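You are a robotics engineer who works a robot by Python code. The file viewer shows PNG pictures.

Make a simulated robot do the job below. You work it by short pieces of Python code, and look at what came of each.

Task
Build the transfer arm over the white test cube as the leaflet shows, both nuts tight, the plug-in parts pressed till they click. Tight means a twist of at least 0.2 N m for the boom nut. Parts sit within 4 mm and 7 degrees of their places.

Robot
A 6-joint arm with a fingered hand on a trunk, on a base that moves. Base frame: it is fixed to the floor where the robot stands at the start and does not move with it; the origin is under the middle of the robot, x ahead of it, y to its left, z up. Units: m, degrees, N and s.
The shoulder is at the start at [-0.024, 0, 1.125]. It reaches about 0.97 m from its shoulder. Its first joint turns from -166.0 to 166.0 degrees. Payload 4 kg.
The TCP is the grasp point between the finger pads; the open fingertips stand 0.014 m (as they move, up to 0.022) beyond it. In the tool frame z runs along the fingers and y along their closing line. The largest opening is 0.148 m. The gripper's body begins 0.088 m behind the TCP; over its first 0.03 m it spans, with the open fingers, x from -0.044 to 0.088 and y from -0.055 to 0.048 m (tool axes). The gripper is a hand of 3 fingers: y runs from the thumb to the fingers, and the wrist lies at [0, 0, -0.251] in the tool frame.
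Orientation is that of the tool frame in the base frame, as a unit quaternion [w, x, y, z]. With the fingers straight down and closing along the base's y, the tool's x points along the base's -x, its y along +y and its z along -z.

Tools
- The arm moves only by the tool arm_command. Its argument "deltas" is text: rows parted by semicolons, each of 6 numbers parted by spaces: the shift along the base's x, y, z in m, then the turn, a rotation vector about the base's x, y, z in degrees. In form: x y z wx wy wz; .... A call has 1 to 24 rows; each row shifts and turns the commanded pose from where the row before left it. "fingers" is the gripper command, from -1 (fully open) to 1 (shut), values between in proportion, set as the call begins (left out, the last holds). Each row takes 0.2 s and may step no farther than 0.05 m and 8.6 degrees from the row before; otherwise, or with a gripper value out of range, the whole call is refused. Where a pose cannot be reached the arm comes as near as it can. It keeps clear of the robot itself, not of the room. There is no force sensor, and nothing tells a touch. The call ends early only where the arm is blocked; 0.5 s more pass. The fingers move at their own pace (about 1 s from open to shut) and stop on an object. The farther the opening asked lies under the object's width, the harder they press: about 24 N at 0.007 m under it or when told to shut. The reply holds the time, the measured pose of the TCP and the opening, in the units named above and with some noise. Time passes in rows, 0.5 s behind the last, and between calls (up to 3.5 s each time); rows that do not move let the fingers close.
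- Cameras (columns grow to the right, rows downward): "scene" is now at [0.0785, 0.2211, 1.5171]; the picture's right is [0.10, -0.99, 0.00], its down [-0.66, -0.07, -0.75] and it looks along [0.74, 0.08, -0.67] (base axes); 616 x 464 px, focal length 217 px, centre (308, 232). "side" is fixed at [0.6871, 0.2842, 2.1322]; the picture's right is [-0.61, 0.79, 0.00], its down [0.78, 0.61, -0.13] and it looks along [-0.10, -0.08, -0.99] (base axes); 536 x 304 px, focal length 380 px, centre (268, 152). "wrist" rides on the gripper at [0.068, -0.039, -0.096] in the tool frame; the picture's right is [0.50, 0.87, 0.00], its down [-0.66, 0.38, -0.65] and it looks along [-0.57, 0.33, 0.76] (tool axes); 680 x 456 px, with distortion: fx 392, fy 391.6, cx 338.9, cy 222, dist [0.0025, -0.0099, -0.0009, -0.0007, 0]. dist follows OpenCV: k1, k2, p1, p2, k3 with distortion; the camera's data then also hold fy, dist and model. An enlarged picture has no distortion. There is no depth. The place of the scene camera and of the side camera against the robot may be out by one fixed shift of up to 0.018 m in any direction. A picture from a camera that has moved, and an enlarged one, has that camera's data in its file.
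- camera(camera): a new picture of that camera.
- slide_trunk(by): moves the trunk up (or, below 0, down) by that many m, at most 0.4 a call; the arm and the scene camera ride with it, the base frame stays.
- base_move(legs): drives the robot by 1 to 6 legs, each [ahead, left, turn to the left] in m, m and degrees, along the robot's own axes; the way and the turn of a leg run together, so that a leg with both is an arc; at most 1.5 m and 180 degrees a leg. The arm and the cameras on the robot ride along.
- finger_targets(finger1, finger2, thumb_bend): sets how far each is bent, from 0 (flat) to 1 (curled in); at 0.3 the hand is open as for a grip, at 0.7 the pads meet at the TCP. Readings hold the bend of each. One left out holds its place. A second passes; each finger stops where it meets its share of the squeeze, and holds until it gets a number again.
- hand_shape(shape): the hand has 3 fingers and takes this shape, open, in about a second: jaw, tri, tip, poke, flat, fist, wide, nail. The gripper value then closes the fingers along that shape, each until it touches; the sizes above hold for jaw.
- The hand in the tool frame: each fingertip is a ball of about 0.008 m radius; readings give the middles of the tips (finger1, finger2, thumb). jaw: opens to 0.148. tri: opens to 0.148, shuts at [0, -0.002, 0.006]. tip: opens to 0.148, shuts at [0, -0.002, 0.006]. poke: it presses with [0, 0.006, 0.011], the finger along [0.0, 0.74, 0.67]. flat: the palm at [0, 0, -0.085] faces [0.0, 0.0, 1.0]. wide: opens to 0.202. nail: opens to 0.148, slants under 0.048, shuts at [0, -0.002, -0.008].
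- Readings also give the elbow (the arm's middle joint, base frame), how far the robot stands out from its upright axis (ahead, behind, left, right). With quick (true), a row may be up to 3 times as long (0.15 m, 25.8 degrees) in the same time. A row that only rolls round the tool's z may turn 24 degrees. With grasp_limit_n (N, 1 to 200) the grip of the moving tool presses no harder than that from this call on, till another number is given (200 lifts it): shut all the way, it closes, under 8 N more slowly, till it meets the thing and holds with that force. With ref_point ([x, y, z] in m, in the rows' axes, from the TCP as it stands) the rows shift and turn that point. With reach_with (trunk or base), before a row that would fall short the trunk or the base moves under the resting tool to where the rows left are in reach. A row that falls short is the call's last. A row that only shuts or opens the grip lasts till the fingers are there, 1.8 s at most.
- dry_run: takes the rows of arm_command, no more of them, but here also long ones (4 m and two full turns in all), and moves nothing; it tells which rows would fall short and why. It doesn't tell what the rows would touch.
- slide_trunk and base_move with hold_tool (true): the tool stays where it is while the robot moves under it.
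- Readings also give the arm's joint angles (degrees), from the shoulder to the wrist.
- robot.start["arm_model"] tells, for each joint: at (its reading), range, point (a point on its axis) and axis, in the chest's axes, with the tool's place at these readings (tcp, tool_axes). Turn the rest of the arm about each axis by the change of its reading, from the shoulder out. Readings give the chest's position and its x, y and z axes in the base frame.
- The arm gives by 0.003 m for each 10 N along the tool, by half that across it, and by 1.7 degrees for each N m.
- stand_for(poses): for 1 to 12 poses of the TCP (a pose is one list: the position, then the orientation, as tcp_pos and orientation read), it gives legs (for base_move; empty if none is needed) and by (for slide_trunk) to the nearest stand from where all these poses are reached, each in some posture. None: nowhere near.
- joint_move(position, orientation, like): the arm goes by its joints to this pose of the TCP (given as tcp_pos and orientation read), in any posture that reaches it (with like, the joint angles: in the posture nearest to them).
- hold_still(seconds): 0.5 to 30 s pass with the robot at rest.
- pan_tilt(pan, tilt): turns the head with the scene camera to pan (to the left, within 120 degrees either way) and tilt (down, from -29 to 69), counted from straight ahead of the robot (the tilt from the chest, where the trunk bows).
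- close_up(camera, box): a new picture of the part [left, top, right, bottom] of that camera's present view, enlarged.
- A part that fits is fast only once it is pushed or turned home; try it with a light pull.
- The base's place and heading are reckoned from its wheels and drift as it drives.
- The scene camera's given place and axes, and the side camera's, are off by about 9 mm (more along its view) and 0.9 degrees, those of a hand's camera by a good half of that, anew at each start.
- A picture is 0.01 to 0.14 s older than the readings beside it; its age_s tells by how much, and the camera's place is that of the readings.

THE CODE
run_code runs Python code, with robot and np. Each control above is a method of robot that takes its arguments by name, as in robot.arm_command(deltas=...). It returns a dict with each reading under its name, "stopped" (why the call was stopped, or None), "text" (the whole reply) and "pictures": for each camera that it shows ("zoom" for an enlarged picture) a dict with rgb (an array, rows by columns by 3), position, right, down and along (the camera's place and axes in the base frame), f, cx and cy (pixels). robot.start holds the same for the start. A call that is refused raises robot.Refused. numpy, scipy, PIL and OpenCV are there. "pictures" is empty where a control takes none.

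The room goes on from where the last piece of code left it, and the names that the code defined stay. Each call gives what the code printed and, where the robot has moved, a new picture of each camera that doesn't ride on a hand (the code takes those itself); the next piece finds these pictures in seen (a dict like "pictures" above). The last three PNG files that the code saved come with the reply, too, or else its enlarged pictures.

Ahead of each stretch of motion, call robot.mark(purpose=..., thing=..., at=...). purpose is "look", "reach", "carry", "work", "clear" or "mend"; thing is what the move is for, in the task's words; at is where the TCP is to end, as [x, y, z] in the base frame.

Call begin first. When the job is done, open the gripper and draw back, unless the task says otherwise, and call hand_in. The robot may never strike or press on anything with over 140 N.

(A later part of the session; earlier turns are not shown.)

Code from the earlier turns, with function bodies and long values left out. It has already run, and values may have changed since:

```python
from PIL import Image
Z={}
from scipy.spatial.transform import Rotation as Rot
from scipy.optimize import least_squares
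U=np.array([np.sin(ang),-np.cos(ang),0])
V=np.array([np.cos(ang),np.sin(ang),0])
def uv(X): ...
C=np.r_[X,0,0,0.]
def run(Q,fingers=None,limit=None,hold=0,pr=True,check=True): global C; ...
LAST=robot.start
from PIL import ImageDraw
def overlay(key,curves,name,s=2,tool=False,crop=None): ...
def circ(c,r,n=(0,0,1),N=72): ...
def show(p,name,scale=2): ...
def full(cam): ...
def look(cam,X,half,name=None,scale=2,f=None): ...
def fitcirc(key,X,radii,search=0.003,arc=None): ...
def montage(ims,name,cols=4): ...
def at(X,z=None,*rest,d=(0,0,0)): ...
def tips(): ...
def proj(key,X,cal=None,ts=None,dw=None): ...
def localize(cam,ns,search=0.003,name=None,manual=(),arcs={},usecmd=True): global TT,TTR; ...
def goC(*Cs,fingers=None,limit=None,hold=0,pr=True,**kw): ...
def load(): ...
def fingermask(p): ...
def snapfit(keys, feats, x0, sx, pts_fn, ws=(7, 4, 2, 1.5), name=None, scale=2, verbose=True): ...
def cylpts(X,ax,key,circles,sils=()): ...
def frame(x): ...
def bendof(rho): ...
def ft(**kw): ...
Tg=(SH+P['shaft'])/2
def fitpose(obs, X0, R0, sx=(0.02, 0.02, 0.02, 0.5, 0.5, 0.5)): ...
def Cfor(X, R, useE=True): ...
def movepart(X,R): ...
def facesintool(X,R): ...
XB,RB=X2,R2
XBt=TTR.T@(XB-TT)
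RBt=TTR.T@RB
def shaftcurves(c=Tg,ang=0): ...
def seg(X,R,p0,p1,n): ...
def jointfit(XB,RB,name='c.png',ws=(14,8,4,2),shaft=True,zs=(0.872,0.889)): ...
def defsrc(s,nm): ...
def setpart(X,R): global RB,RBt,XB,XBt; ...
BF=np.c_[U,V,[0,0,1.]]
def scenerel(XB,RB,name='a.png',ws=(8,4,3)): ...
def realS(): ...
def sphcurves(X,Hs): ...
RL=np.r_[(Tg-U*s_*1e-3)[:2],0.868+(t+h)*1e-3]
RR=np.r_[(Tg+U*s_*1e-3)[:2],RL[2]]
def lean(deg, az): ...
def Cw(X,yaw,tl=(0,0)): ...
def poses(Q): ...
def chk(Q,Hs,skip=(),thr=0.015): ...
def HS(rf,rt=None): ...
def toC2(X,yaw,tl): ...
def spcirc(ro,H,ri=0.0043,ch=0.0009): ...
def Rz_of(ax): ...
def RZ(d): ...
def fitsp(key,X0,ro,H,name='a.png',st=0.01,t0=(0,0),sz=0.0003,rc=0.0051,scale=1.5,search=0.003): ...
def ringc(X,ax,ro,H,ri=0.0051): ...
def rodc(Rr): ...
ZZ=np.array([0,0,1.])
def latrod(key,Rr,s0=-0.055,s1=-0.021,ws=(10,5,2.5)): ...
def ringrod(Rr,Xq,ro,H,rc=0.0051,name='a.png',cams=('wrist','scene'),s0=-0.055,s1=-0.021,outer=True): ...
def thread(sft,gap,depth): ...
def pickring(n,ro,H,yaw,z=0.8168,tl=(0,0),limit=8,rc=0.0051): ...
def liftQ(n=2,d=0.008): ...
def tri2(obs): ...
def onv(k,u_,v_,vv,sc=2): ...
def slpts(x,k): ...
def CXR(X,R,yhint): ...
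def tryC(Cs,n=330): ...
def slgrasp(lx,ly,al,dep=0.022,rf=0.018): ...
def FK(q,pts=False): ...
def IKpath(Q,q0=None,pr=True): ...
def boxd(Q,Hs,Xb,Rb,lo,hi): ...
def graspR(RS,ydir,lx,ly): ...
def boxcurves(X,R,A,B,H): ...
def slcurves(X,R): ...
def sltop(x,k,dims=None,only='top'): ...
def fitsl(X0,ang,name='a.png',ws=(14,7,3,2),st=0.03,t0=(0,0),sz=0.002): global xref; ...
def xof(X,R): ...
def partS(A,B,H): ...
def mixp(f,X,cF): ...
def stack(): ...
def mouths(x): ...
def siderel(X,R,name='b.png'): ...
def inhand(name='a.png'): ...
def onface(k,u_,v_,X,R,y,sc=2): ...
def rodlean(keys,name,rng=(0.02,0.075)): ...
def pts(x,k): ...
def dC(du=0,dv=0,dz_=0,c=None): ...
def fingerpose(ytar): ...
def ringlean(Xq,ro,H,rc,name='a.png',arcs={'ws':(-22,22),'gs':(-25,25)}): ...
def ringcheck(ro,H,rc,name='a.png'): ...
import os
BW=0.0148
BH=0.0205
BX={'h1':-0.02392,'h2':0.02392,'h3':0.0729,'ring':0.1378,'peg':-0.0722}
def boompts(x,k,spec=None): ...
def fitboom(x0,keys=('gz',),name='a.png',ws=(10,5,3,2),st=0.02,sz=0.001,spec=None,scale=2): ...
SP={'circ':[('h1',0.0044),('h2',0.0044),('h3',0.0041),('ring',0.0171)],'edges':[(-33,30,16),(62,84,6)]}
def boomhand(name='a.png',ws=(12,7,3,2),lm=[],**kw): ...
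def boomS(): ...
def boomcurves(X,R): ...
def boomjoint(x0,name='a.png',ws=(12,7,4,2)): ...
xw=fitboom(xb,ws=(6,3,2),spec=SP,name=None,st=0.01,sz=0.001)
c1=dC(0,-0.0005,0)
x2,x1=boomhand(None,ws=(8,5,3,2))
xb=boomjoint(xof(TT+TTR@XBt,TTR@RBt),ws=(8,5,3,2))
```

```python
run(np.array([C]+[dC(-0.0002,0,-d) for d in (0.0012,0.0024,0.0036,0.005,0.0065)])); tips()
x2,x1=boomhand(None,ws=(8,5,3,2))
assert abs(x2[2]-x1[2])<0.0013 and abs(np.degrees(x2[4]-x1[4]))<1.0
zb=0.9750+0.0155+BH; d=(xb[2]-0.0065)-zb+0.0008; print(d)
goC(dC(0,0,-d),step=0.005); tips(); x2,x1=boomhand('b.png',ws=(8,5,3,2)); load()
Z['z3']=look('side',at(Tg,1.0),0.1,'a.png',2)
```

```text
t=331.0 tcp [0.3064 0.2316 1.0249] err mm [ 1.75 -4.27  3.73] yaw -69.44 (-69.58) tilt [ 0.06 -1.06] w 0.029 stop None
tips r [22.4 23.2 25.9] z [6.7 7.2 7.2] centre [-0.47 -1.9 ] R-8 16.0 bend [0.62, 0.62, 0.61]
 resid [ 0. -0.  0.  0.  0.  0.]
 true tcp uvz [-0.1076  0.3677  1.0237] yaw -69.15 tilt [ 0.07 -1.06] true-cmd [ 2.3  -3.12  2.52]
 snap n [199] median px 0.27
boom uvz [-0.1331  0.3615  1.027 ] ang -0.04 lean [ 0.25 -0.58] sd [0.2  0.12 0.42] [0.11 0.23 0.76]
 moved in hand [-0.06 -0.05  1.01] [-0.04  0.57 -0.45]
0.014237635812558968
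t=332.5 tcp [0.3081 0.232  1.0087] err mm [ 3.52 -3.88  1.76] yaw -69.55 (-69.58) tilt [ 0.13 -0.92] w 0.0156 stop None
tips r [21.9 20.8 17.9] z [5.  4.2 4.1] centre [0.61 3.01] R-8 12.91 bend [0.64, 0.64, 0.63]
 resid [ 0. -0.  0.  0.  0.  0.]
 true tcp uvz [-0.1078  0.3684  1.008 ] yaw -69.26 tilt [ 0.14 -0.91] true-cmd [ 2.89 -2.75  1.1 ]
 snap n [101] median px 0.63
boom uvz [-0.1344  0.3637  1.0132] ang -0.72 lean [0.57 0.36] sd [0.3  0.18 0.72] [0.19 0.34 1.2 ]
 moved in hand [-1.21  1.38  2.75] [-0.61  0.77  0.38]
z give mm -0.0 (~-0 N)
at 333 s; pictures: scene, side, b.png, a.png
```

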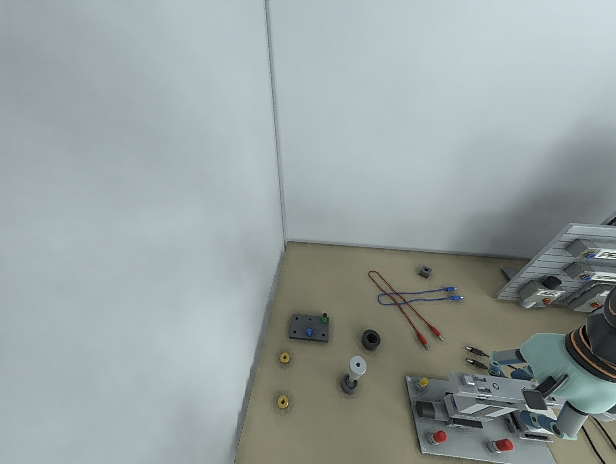

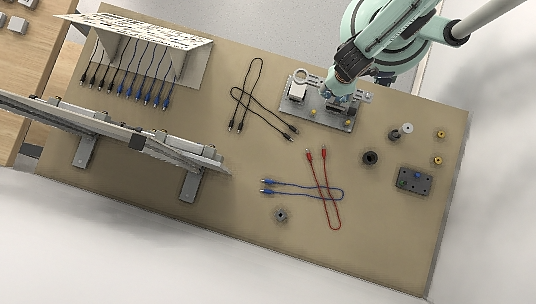

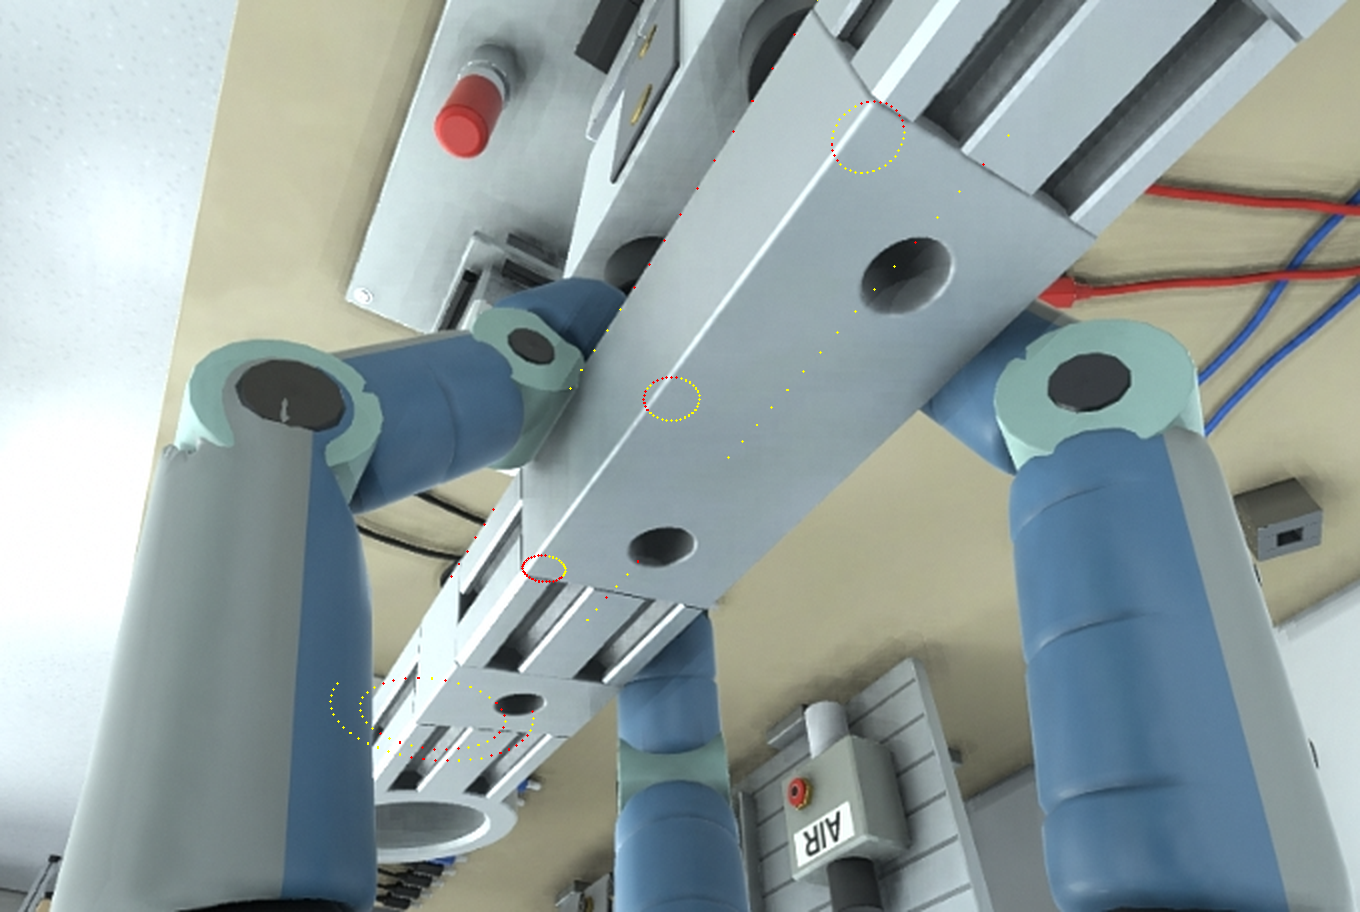

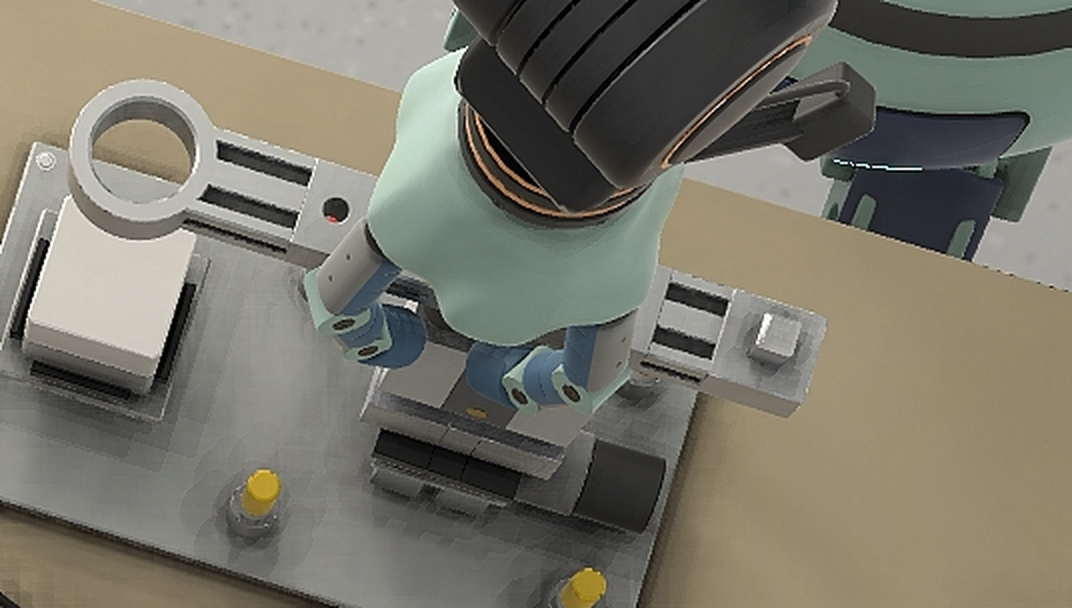

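```python
print(LAST['text']); Z['gz']=full('wrist')
obs=[('gz',908,275,2,(-23.92,0,0)),('gz',662,547,2,(23.92,0,0)),('gz',519,705,2,(72.9,0,0)),('gz',873,97,2,(-30,-14.8,0),(30,-14.8,0)),('gz',533,562,2,(-30,-14.8,0),(30,-14.8,0)),('gz',1093,238,2,(-30,14.8,0),(30,14.8,0)),('gz',712,608,2,(-30,14.8,0),(30,14.8,0)),('gz',812,8,2,(-30,-14.8,-20.5),(30,-14.8,-20.5)),('z3',145,148,2,(137.8,0,0))]
X1,R1=fitpose(obs,np.r_[Tg[:2],1.035],BF,sx=(.01,.01,.03,.1,.1,.1)); x1=xof(X1,R1); print(uv(X1),np.degrees(x1[3:]))
xb=boomjoint(x1,ws=(8,5,3,2)); facesintool(xb[:3],frame(xb))
Z['z3']=look('scene',at(Tg,1.01),0.06,'b.png',2)
```

```text
clock: 332.5
tcp_pos: [0.3076, 0.2334, 1.0074]
orientation: [0.006, 0.569, 0.822, 0.006]
width: 0.0156
shape: fingers
bend: [0.64, 0.64, 0.63]
fingertips: [[0.0215, 0.0039, 0.005], [-0.0202, 0.0051, 0.0042], [0.0001, -0.0179, 0.0041]]
joint angles: [29.6, -13.0, 0.0, 134.0, 6.6, 49.9, -33.7]
elbow: [0.023, 0.2904, 1.4483]
joints allow a turn about the tool's z of: [200.0, -130.0]
trunk travel left (down, up): [-0.225, 0.092]
robot x, y, heading: [0.0358, 0.2746, 20.4]
stands out: [0.293, 0.302, 0.33, 0.26]
chest position: [-0.0212, 0.2528, 1.0784]
chest axes: [[0.9246, 0.3415, -0.1686], [-0.3465, 0.9381, 0.0001], [0.1582, 0.0584, 0.9857]]
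head pan, tilt: [6.0, 41.8]
 resid [-1.2  0.2  0.7 -0.5  1.2  0.7 -0.1  0.5 -1.4  0.8  0.4  0.3 -1.5]
[-0.1327  0.3637  1.0418] [-0.4604  1.4174  8.6389]
 snap n [123, 33, 71] median px 0.82
ang 0.34 lean [2.78 7.25] camoff [ 0.95  1.49 -3.28] sd [0.11 0.13 0.24] [0.08 0.14 0.44]
 mouth h1 [-0.32 -1.31 -4.36]
 mouth h2 [-0.37 -1.33 -6.67]
tips in block [[4.2, 13.4, -36.9], [45.8, 14.2, -33.8], [25.6, -8.5, -38.0]] wrist dir [-0.052 -0.141  0.989]
at 333 s; pictures: a.png, b.png
```

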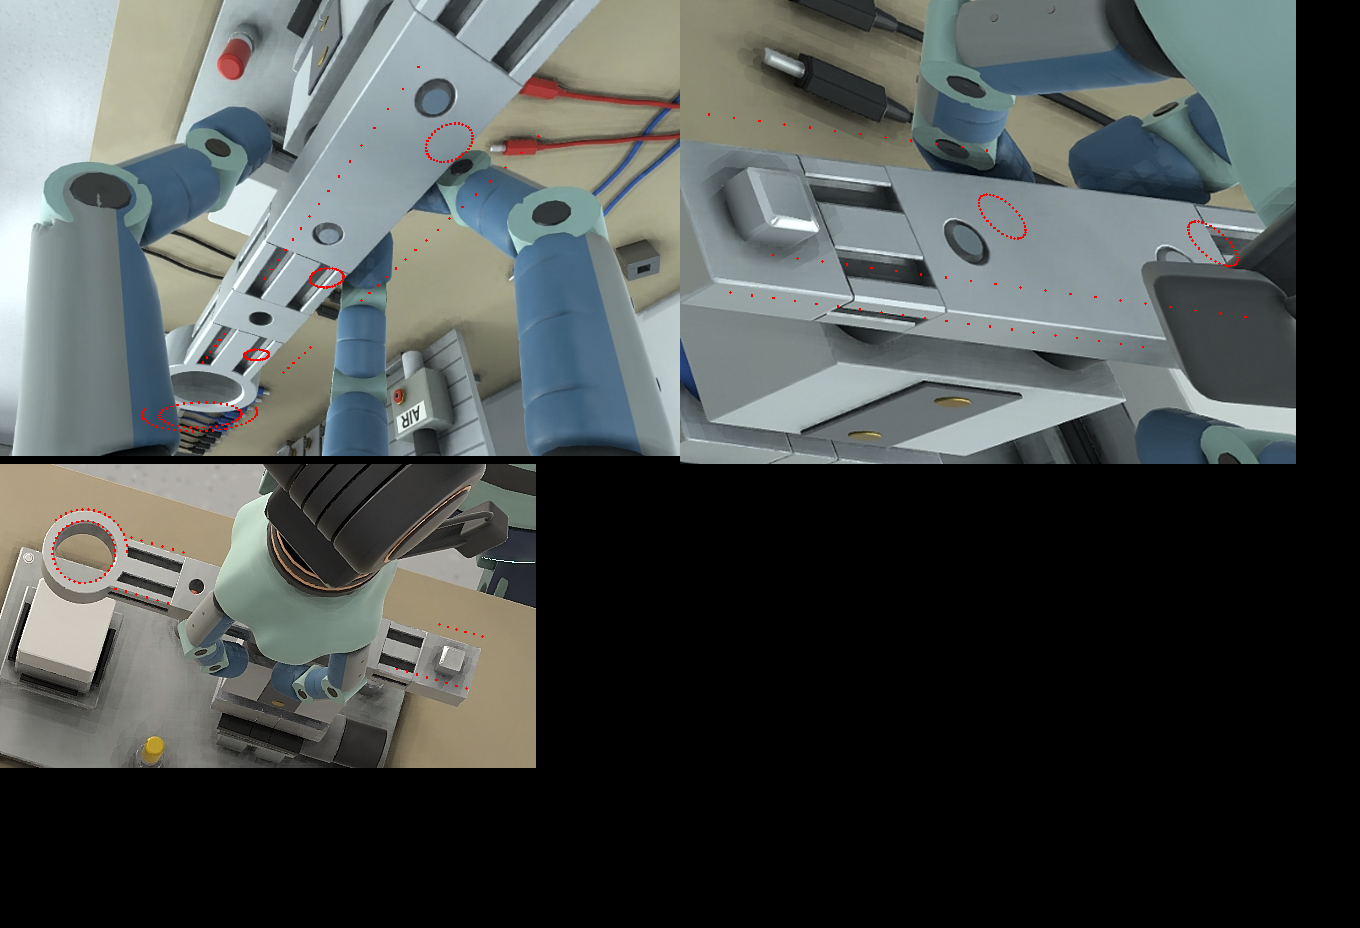

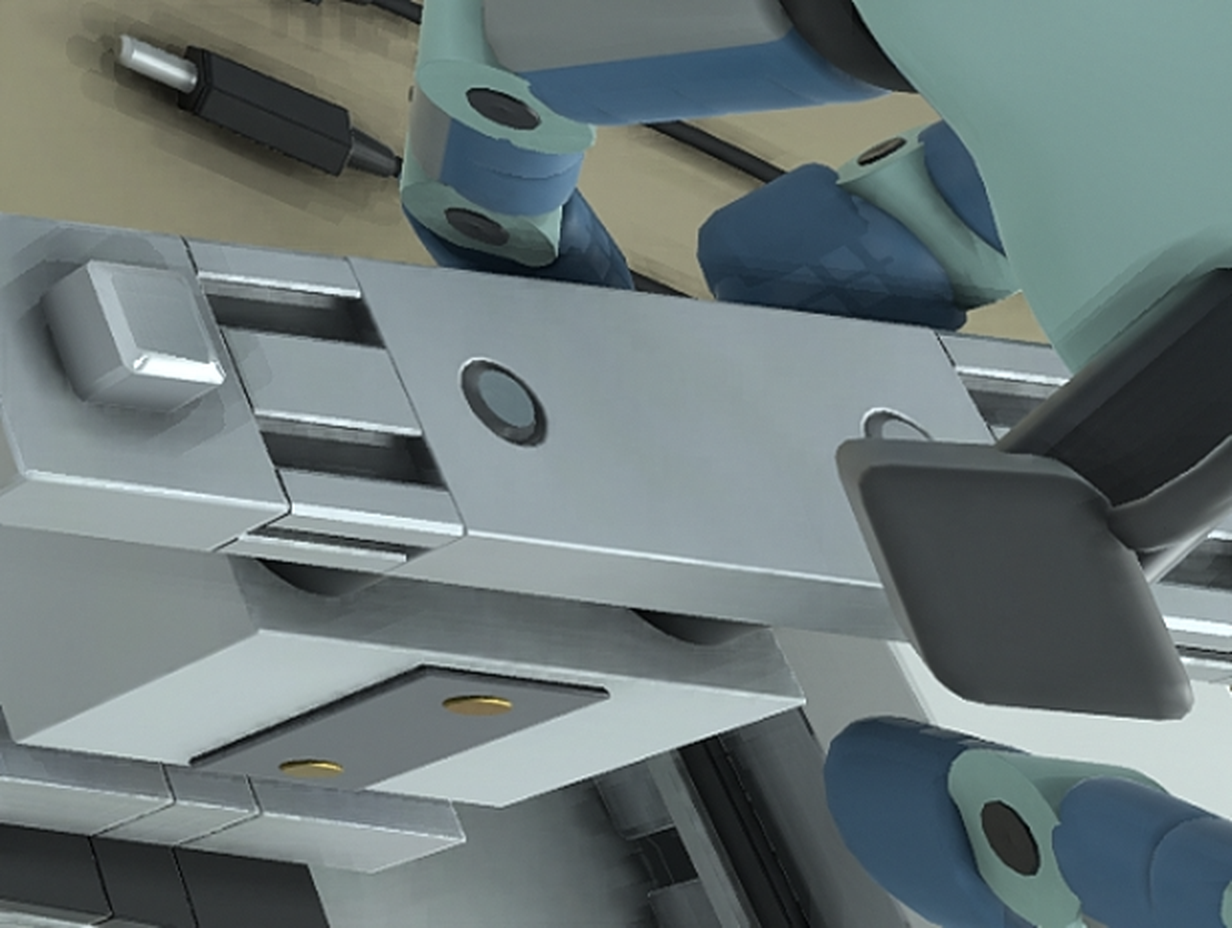

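```python
r=robot.camera(camera='wrist'); print(r['text'][:900]); print([k for k in r])
print(robot.dry_run(deltas='0 0 0.001 0 0 0')['text'])
Z['gz']=full('wrist'); show('gz','a.png',2)
```

```text
taken
['stopped', 'text', 'taken', 'pictures']
every row is in reach
fingertips at the last pose, as now bent (base frame): [[0.318, 0.253, 1.003], [0.329, 0.224, 1.003], [0.274, 0.22, 1.0]]
at 333 s; pictures: scene, side, a.png
```

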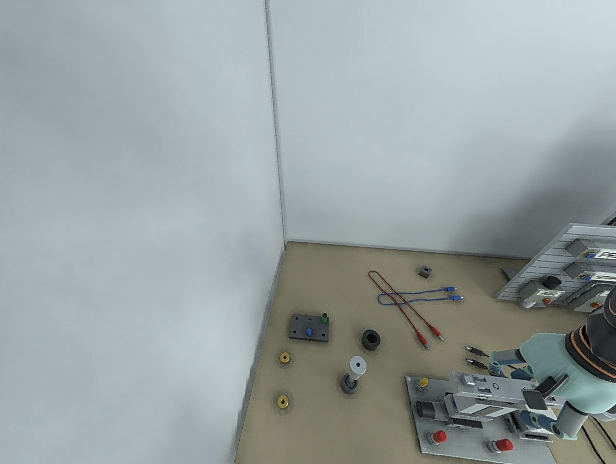

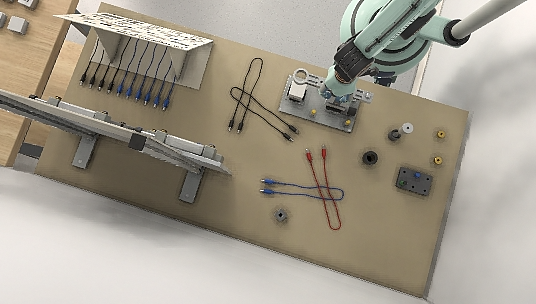

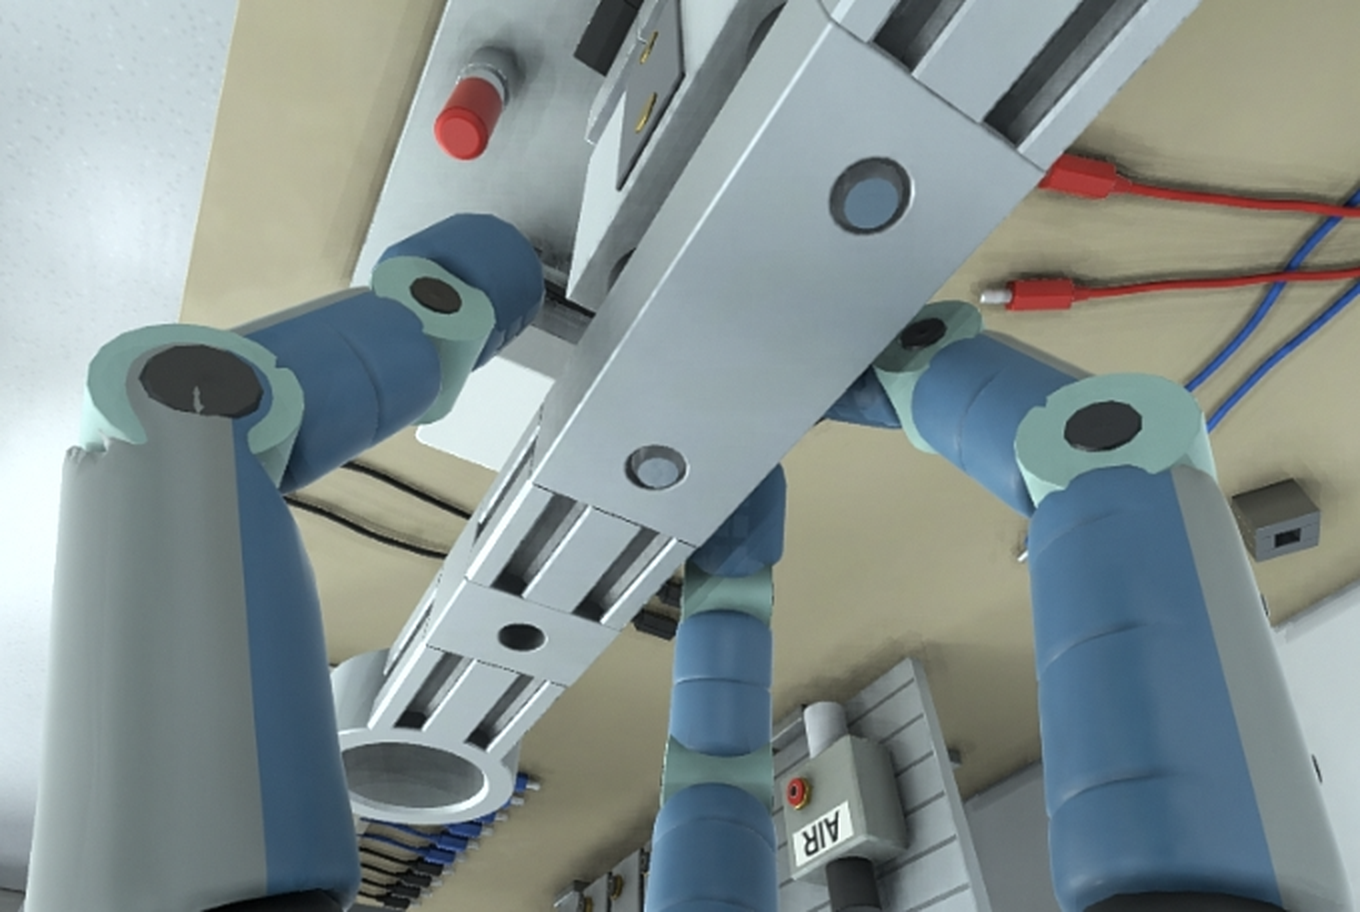

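```python
robot.mark(purpose='mend',thing='boom',at=[float(x) for x in dC(0,0,0.017)[:3]])
ft(finger1=bendof(0.0208),finger2=bendof(0.0208),thumb_bend=bendof(0.046)); print(LAST['fingertips'])
goC(dC(0,0.0105,0.0),dC(0,0.0105,0.0175),step=0.008,blend=0.002); tips(); print(LAST['fingertips'])
localize('wrist',[]); xb=boomjoint(np.r_[Tg[:2],1.0275,0,0,0],ws=(12,7,4,2)); facesintool(xb[:3],frame(xb))
Z['z1']=look('wrist',at(RL,1.027),0.008); Z['z2']=look('wrist',at(RR,1.027),0.008); Z['z3']=look('scene',at(Tg,1.03),0.03)
montage([Image.fromarray(Z[k]['rgb']) for k in ('z1','z2','z3')],'b.png',2)
```

```text
t=334.4 tcp [0.3071 0.2327 1.008 ] err mm [ 2.48 -3.21  1.06] yaw -69.50 (-69.58) tilt [ 0.14 -0.93] w 0.0471 stop None
tips r [20.  22.1 46.5] z [6.6 6.5 6.3] centre [ -1.22 -14.66] R-8 23.86 bend [0.63, 0.62, 0.49]
[[0.0159, 0.0122, 0.0066], [-0.0185, 0.0121, 0.0065], [-0.0001, -0.0465, 0.0063]]
t=335.8 tcp [0.3158 0.2376 1.0262] err mm [ 1.36 -1.94  1.82] yaw -69.42 (-69.58) tilt [ 0.18 -1.02] w 0.0455 stop None
tips r [20.5 19.8 46.5] z [5.7 6.6 6.3] centre [  0.72 -15.63] R-8 22.88 bend [0.63, 0.63, 0.49]
[[0.0178, 0.0101, 0.0057], [-0.0175, 0.0093, 0.0066], [-0.0001, -0.0465, 0.0063]]
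 resid [ 0. -0. -0.  0.  0.  0.]
 true tcp uvz [-0.1084  0.3781  1.0255] yaw -69.14 tilt [ 0.19 -1.02] true-cmd [ 1.95 -2.45  1.07]
 snap n [213, 96, 80] median px 0.39
ang -1.29 lean [ 2.66 -0.92] camoff [ 0.67  0.73 -1.38] sd [0.12 0.14 0.24] [0.05 0.11 0.24]
 mouth h1 [  0.38   1.14 -19.  ]
 mouth h2 [  0.32   0.1  -21.23]
tips in block [[4.6, 25.5, -7.3], [39.9, 25.6, -6.4], [23.8, -30.6, -7.1]] wrist dir [-0.05  -0.003  0.999]
at 336 s; pictures: scene, side, a.png, b.png
```

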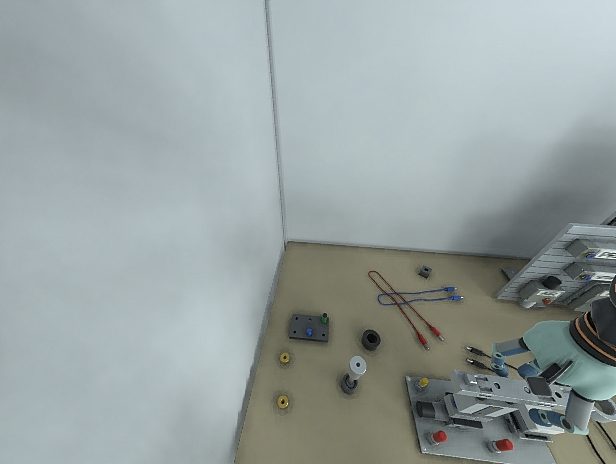

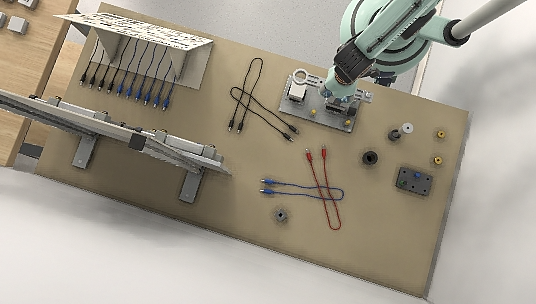

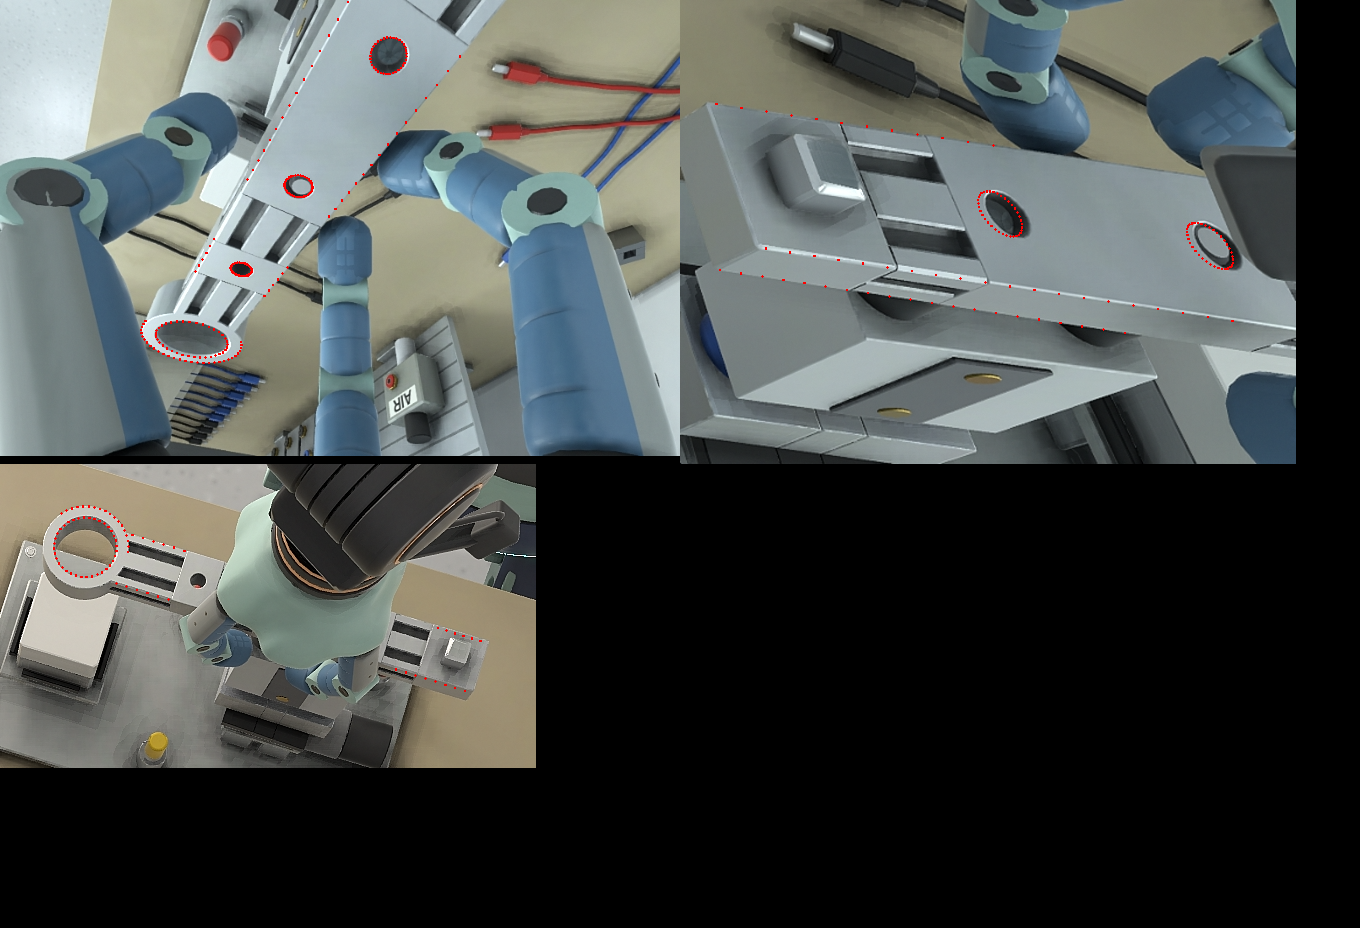

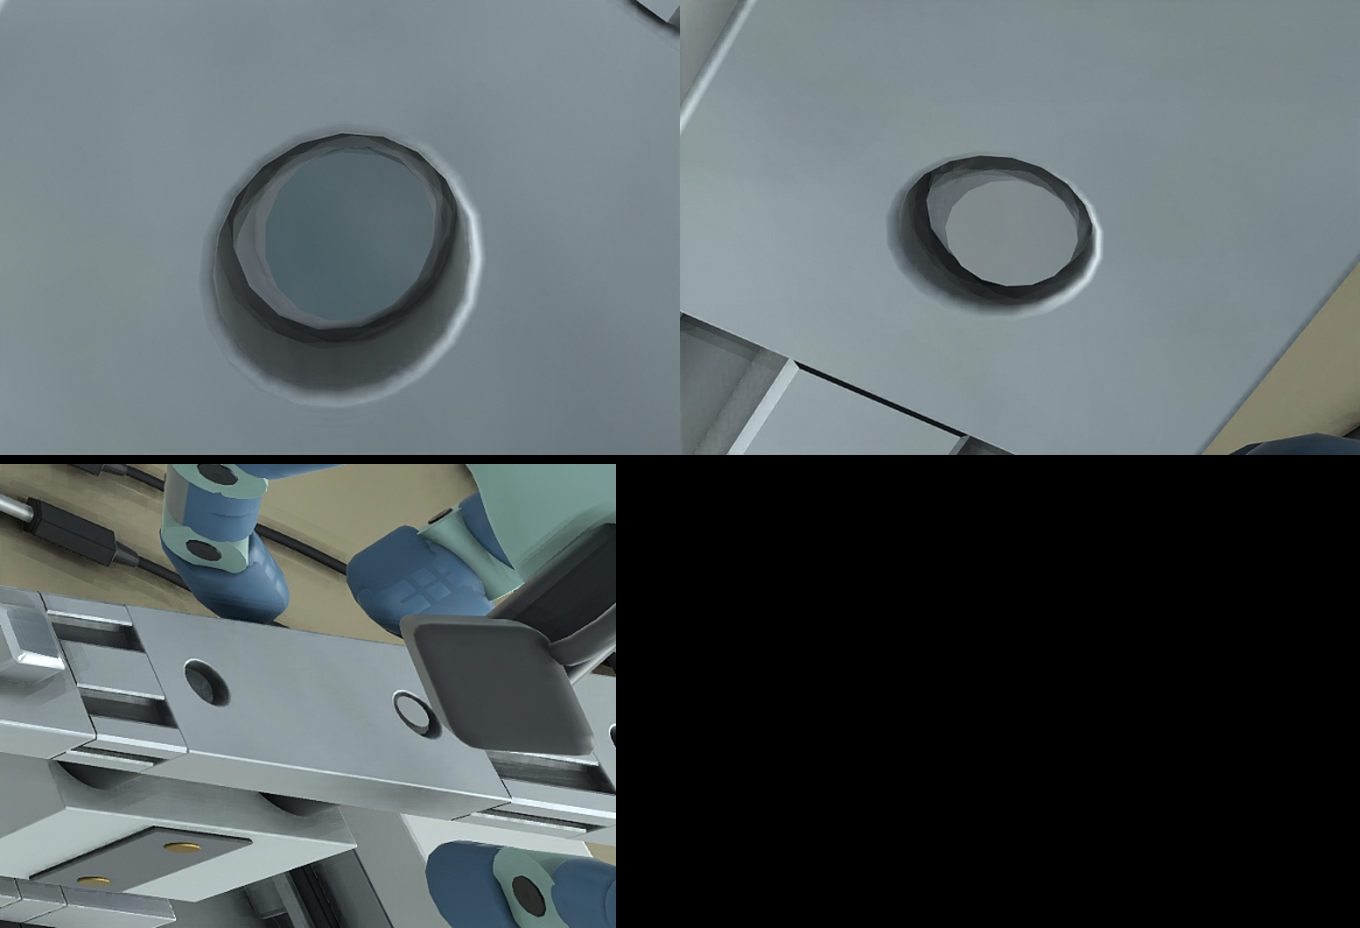

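```python
Z['gz']=full('wrist'); xw=fitboom(xb,ws=(8,4,2),spec=SP,name=None,st=0.01,sz=0.001); Xk,Rk=xw[:3].copy(),frame(xw); facesintool(Xk,Rk)
T=np.array(LAST['fingertips'])
def fingerpose(ytar,xs=0,zs_=0):
    def mk(p): return TT+Rk[:,1]*p[1]+Rk[:,0]*xs+Rk[:,2]*zs_,TTR@Rot.from_rotvec([0,0,p[0]]).as_matrix()
    p=least_squares(lambda p:[(Rk.T@(mk(p)[0]+mk(p)[1]@T[i]-Xk))[1]-ytar for i in (0,1)],[0,0]).x; return (*mk(p),p)
zt=np.mean([(Rk.T@(TT+TTR@tp-Xk))[2] for tp in T])
Xa,Ra,p=fingerpose(BW+0.008-0.0032,-0.004,-0.0085-zt); print(np.degrees(p[0]),p[1]); cA=Cfor(Xa,Ra)
goC(cA,step=0.004); tips()
ft(thumb_bend=bendof(0.027)); print(LAST['fingertips'])
def tipsinholes(x,name='b.png'):
    R=frame(x); ims=[]; out=[]
    for n_,Rr in (('h1',RL),('h2',RR)):
        Hc=x[:3]+R[:,0]*BX[n_]; k='z'+n_; Z[k]=look('wrist',Hc,0.008)
        c,r=fitcirc(k,Hc,[0.00445],0.002); c2,r2=fitcirc(k,np.r_[c[:2],Rr[2]+dzw],[0.00295],0.0012)
        out.append(uv(c-c2)[:2]); print(n_,'hole - rod tip (u,v) mm',np.round(out[-1]*1e3,2),'r',np.round([r[0]*1e3,r2[0]*1e3],2),'top-rod z %.1f'%((c[2]-c2[2])*1e3))
        overlay(k,[circ(c,r[0],ZZ),(circ(c2,r2[0],ZZ),'cyan')],'t.png',1); ims.append(Image.open('t.png').copy())
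    os.remove('t.png'); montage(ims,name,2); return np.array(out)
localize('wrist',[]); xb=boomjoint(xb,ws=(12,7,4,2)); Z['gz']=full('wrist'); xw=fitboom(xb,ws=(8,4,2),spec=SP,name=None,st=0.01,sz=0.001); facesintool(xw[:3],frame(xw))
dzw=xw[2]-xb[2]; print(dzw); oh=tipsinholes(xw)
```

```text
snap n [213] median px 0.23
boom uvz [-0.1319  0.3619  1.0291] ang -1.20 lean [ 3.   -0.61] sd [0.14 0.12 0.36] [0.1  0.15 0.72]
tips in block [[5.6, 26.5, -9.2], [40.9, 26.5, -8.1], [24.8, -29.7, -9.2]] wrist dir [-0.055 -0.008  0.998]
-0.021267841260681868 -0.006869542610539482
t=336.8 tcp [0.309  0.2379 1.0268] err mm [ 2.32 -3.1   1.94] yaw -69.42 (-69.56) tilt [ 0.14 -0.88] w 0.0459 stop None
tips r [20.6 21.3 46.5] z [6.3 6.2 6.3] centre [ -0.5  -14.98] R-8 23.52 bend [0.63, 0.63, 0.49]
t=338.1 tcp [0.3085 0.2377 1.0263] err mm [ 1.91 -3.36  1.46] yaw -69.41 (-69.56) tilt [ 0.09 -0.86] w 0.0302 stop None
tips r [22.7 22.1 29.1] z [6.9 7.2 5.6] centre [ 0.24 -4.18] R-8 16.92 bend [0.62, 0.62, 0.59]
[[0.0196, 0.0115, 0.0069], [-0.0179, 0.0129, 0.0072], [-0.0001, -0.0291, 0.0056]]
 resid [0. 0. 0. 0. 0. 0.]
 true tcp uvz [-0.1123  0.3718  1.0263] yaw -69.12 tilt [ 0.09 -0.86] true-cmd [ 2.42 -2.53  1.4 ]
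 snap n [196, 120, 43] median px 0.46
ang 0.09 lean [2.37 0.92] camoff [-0.6  -1.15  2.55] sd [0.13 0.15 0.25] [0.07 0.13 0.33]
 mouth h1 [ -0.09   0.27 -20.15]
 mouth h2 [ -0.13   0.32 -22.13]
 snap n [196] median px 0.40
boom uvz [-0.1316  0.3638  1.025 ] ang 0.26 lean [2.97 1.02] sd [0.28 0.22 0.55] [0.12 0.2  0.54]
tips in block [[0.2, 19.6, -5.2], [37.6, 20.9, -3.4], [19.7, -21.0, -4.1]] wrist dir [-0.056 -0.032  0.998]
-0.0009834735902651826
h1 hole - rod tip (u,v) mm [-0.05  0.62] r [4.49 2.99] top-rod z 0.6
h2 hole - rod tip (u,v) mm [-0.86  1.22] r [4.45 2.91] top-rod z -1.9
at 338 s; pictures: scene, side, a.png, b.png
```

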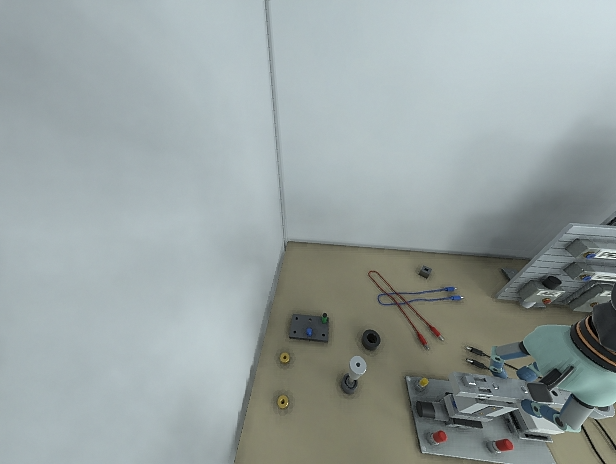

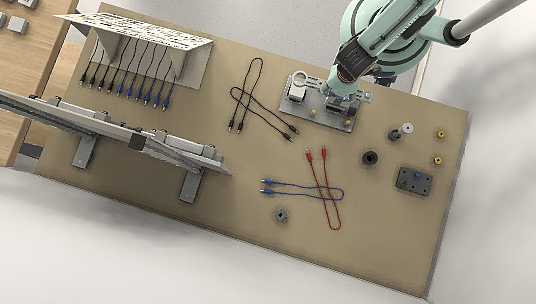

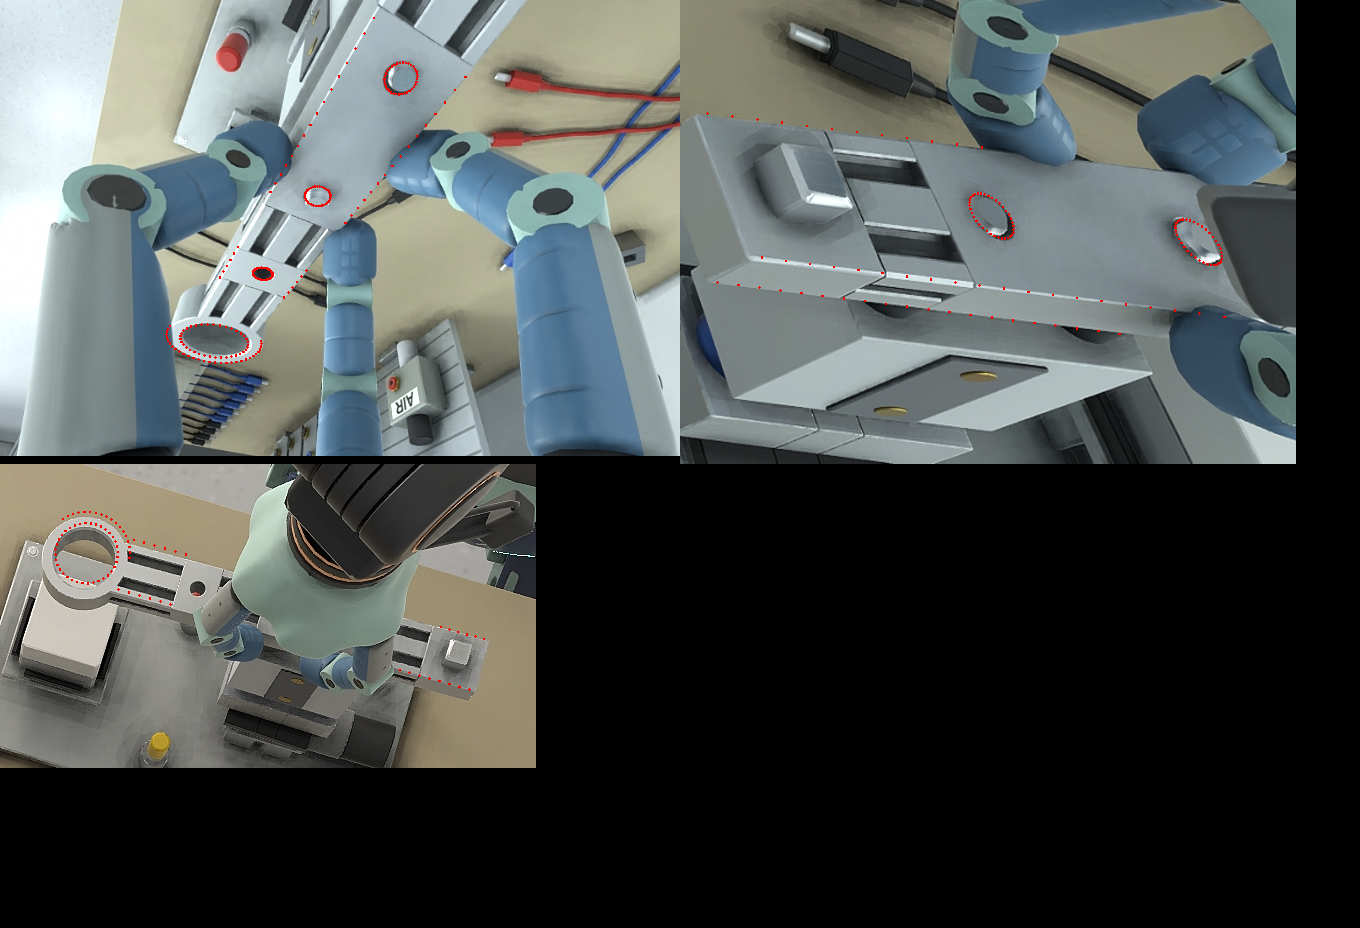

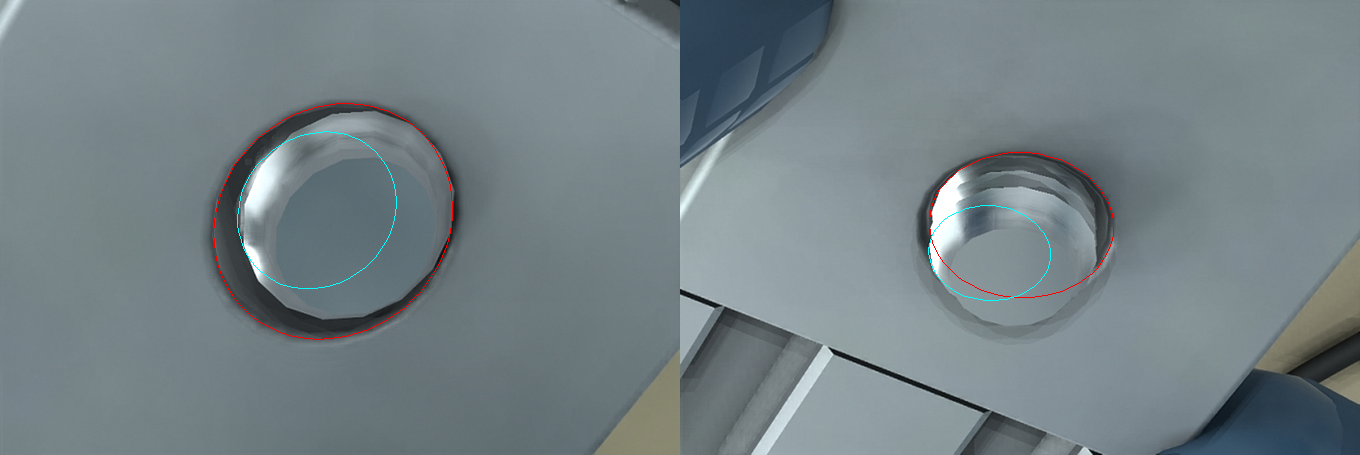

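```python
Z['gz']=full('wrist'); xw=fitboom(xw,ws=(4,2),spec=SP,name=None,st=0.01,sz=0.001); setpart(xw[:3].copy(),frame(xw))
Mb=XB-RB[:,2]*BH*0.8; Xt=Mb+[0,0,BH*0.8-0.0045]
cR=movepart(Xt,BF); print(cR-C)
run(np.array([C+(cR-C)*f for f in (0,0.25,0.5,0.75,1)])); tips(); load()
x2,x1=boomhand('a.png',ws=(12,7,3,2))
Z['z1']=look('wrist',at(RL,1.024),0.01); Z['z2']=look('wrist',at(RR,1.024),0.01); Z['z3']=look('scene',at(Tg,1.02),0.03)
montage([Image.fromarray(Z[k]['rgb']) for k in ('z1','z2','z3')],'b.png',2)
```

```text
snap n [197] median px 0.40
boom uvz [-0.1314  0.3638  1.0248] ang 0.29 lean [2.97 1.06] sd [0.25 0.21 0.5 ] [0.12 0.18 0.5 ]
[-0.0007  0.0007 -0.0033 -0.2475 -2.4171 -2.0219]
t=339.3 tcp [0.3077 0.2376 1.0234] err mm [ 1.76 -4.13  1.89] yaw -69.86 (-69.81) tilt [-2.35 -2.73] w 0.0312 stop None
tips r [21.5 21.9 30.8] z [6.2 6.1 7.6] centre [-0.25 -5.59] R-8 17.21 bend [0.62, 0.62, 0.59]
z give mm 0.4 (~1 N)
 resid [0. 0. 0. 0. 0. 0.]
 true tcp uvz [-0.1125  0.3711  1.0229] yaw -69.57 tilt [-2.34 -2.74] true-cmd [ 2.42 -3.21  1.36]
 snap n [196] median px 0.46
boom uvz [-0.1313  0.3624  1.0204] ang -1.36 lean [ 2.77 -2.71] sd [0.28 0.19 0.55] [0.14 0.21 0.85]
 moved in hand [ 0.37 -0.91  0.06] [-1.15  2.73 -2.85]
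at 339 s; pictures: scene, side, a.png, b.png
```

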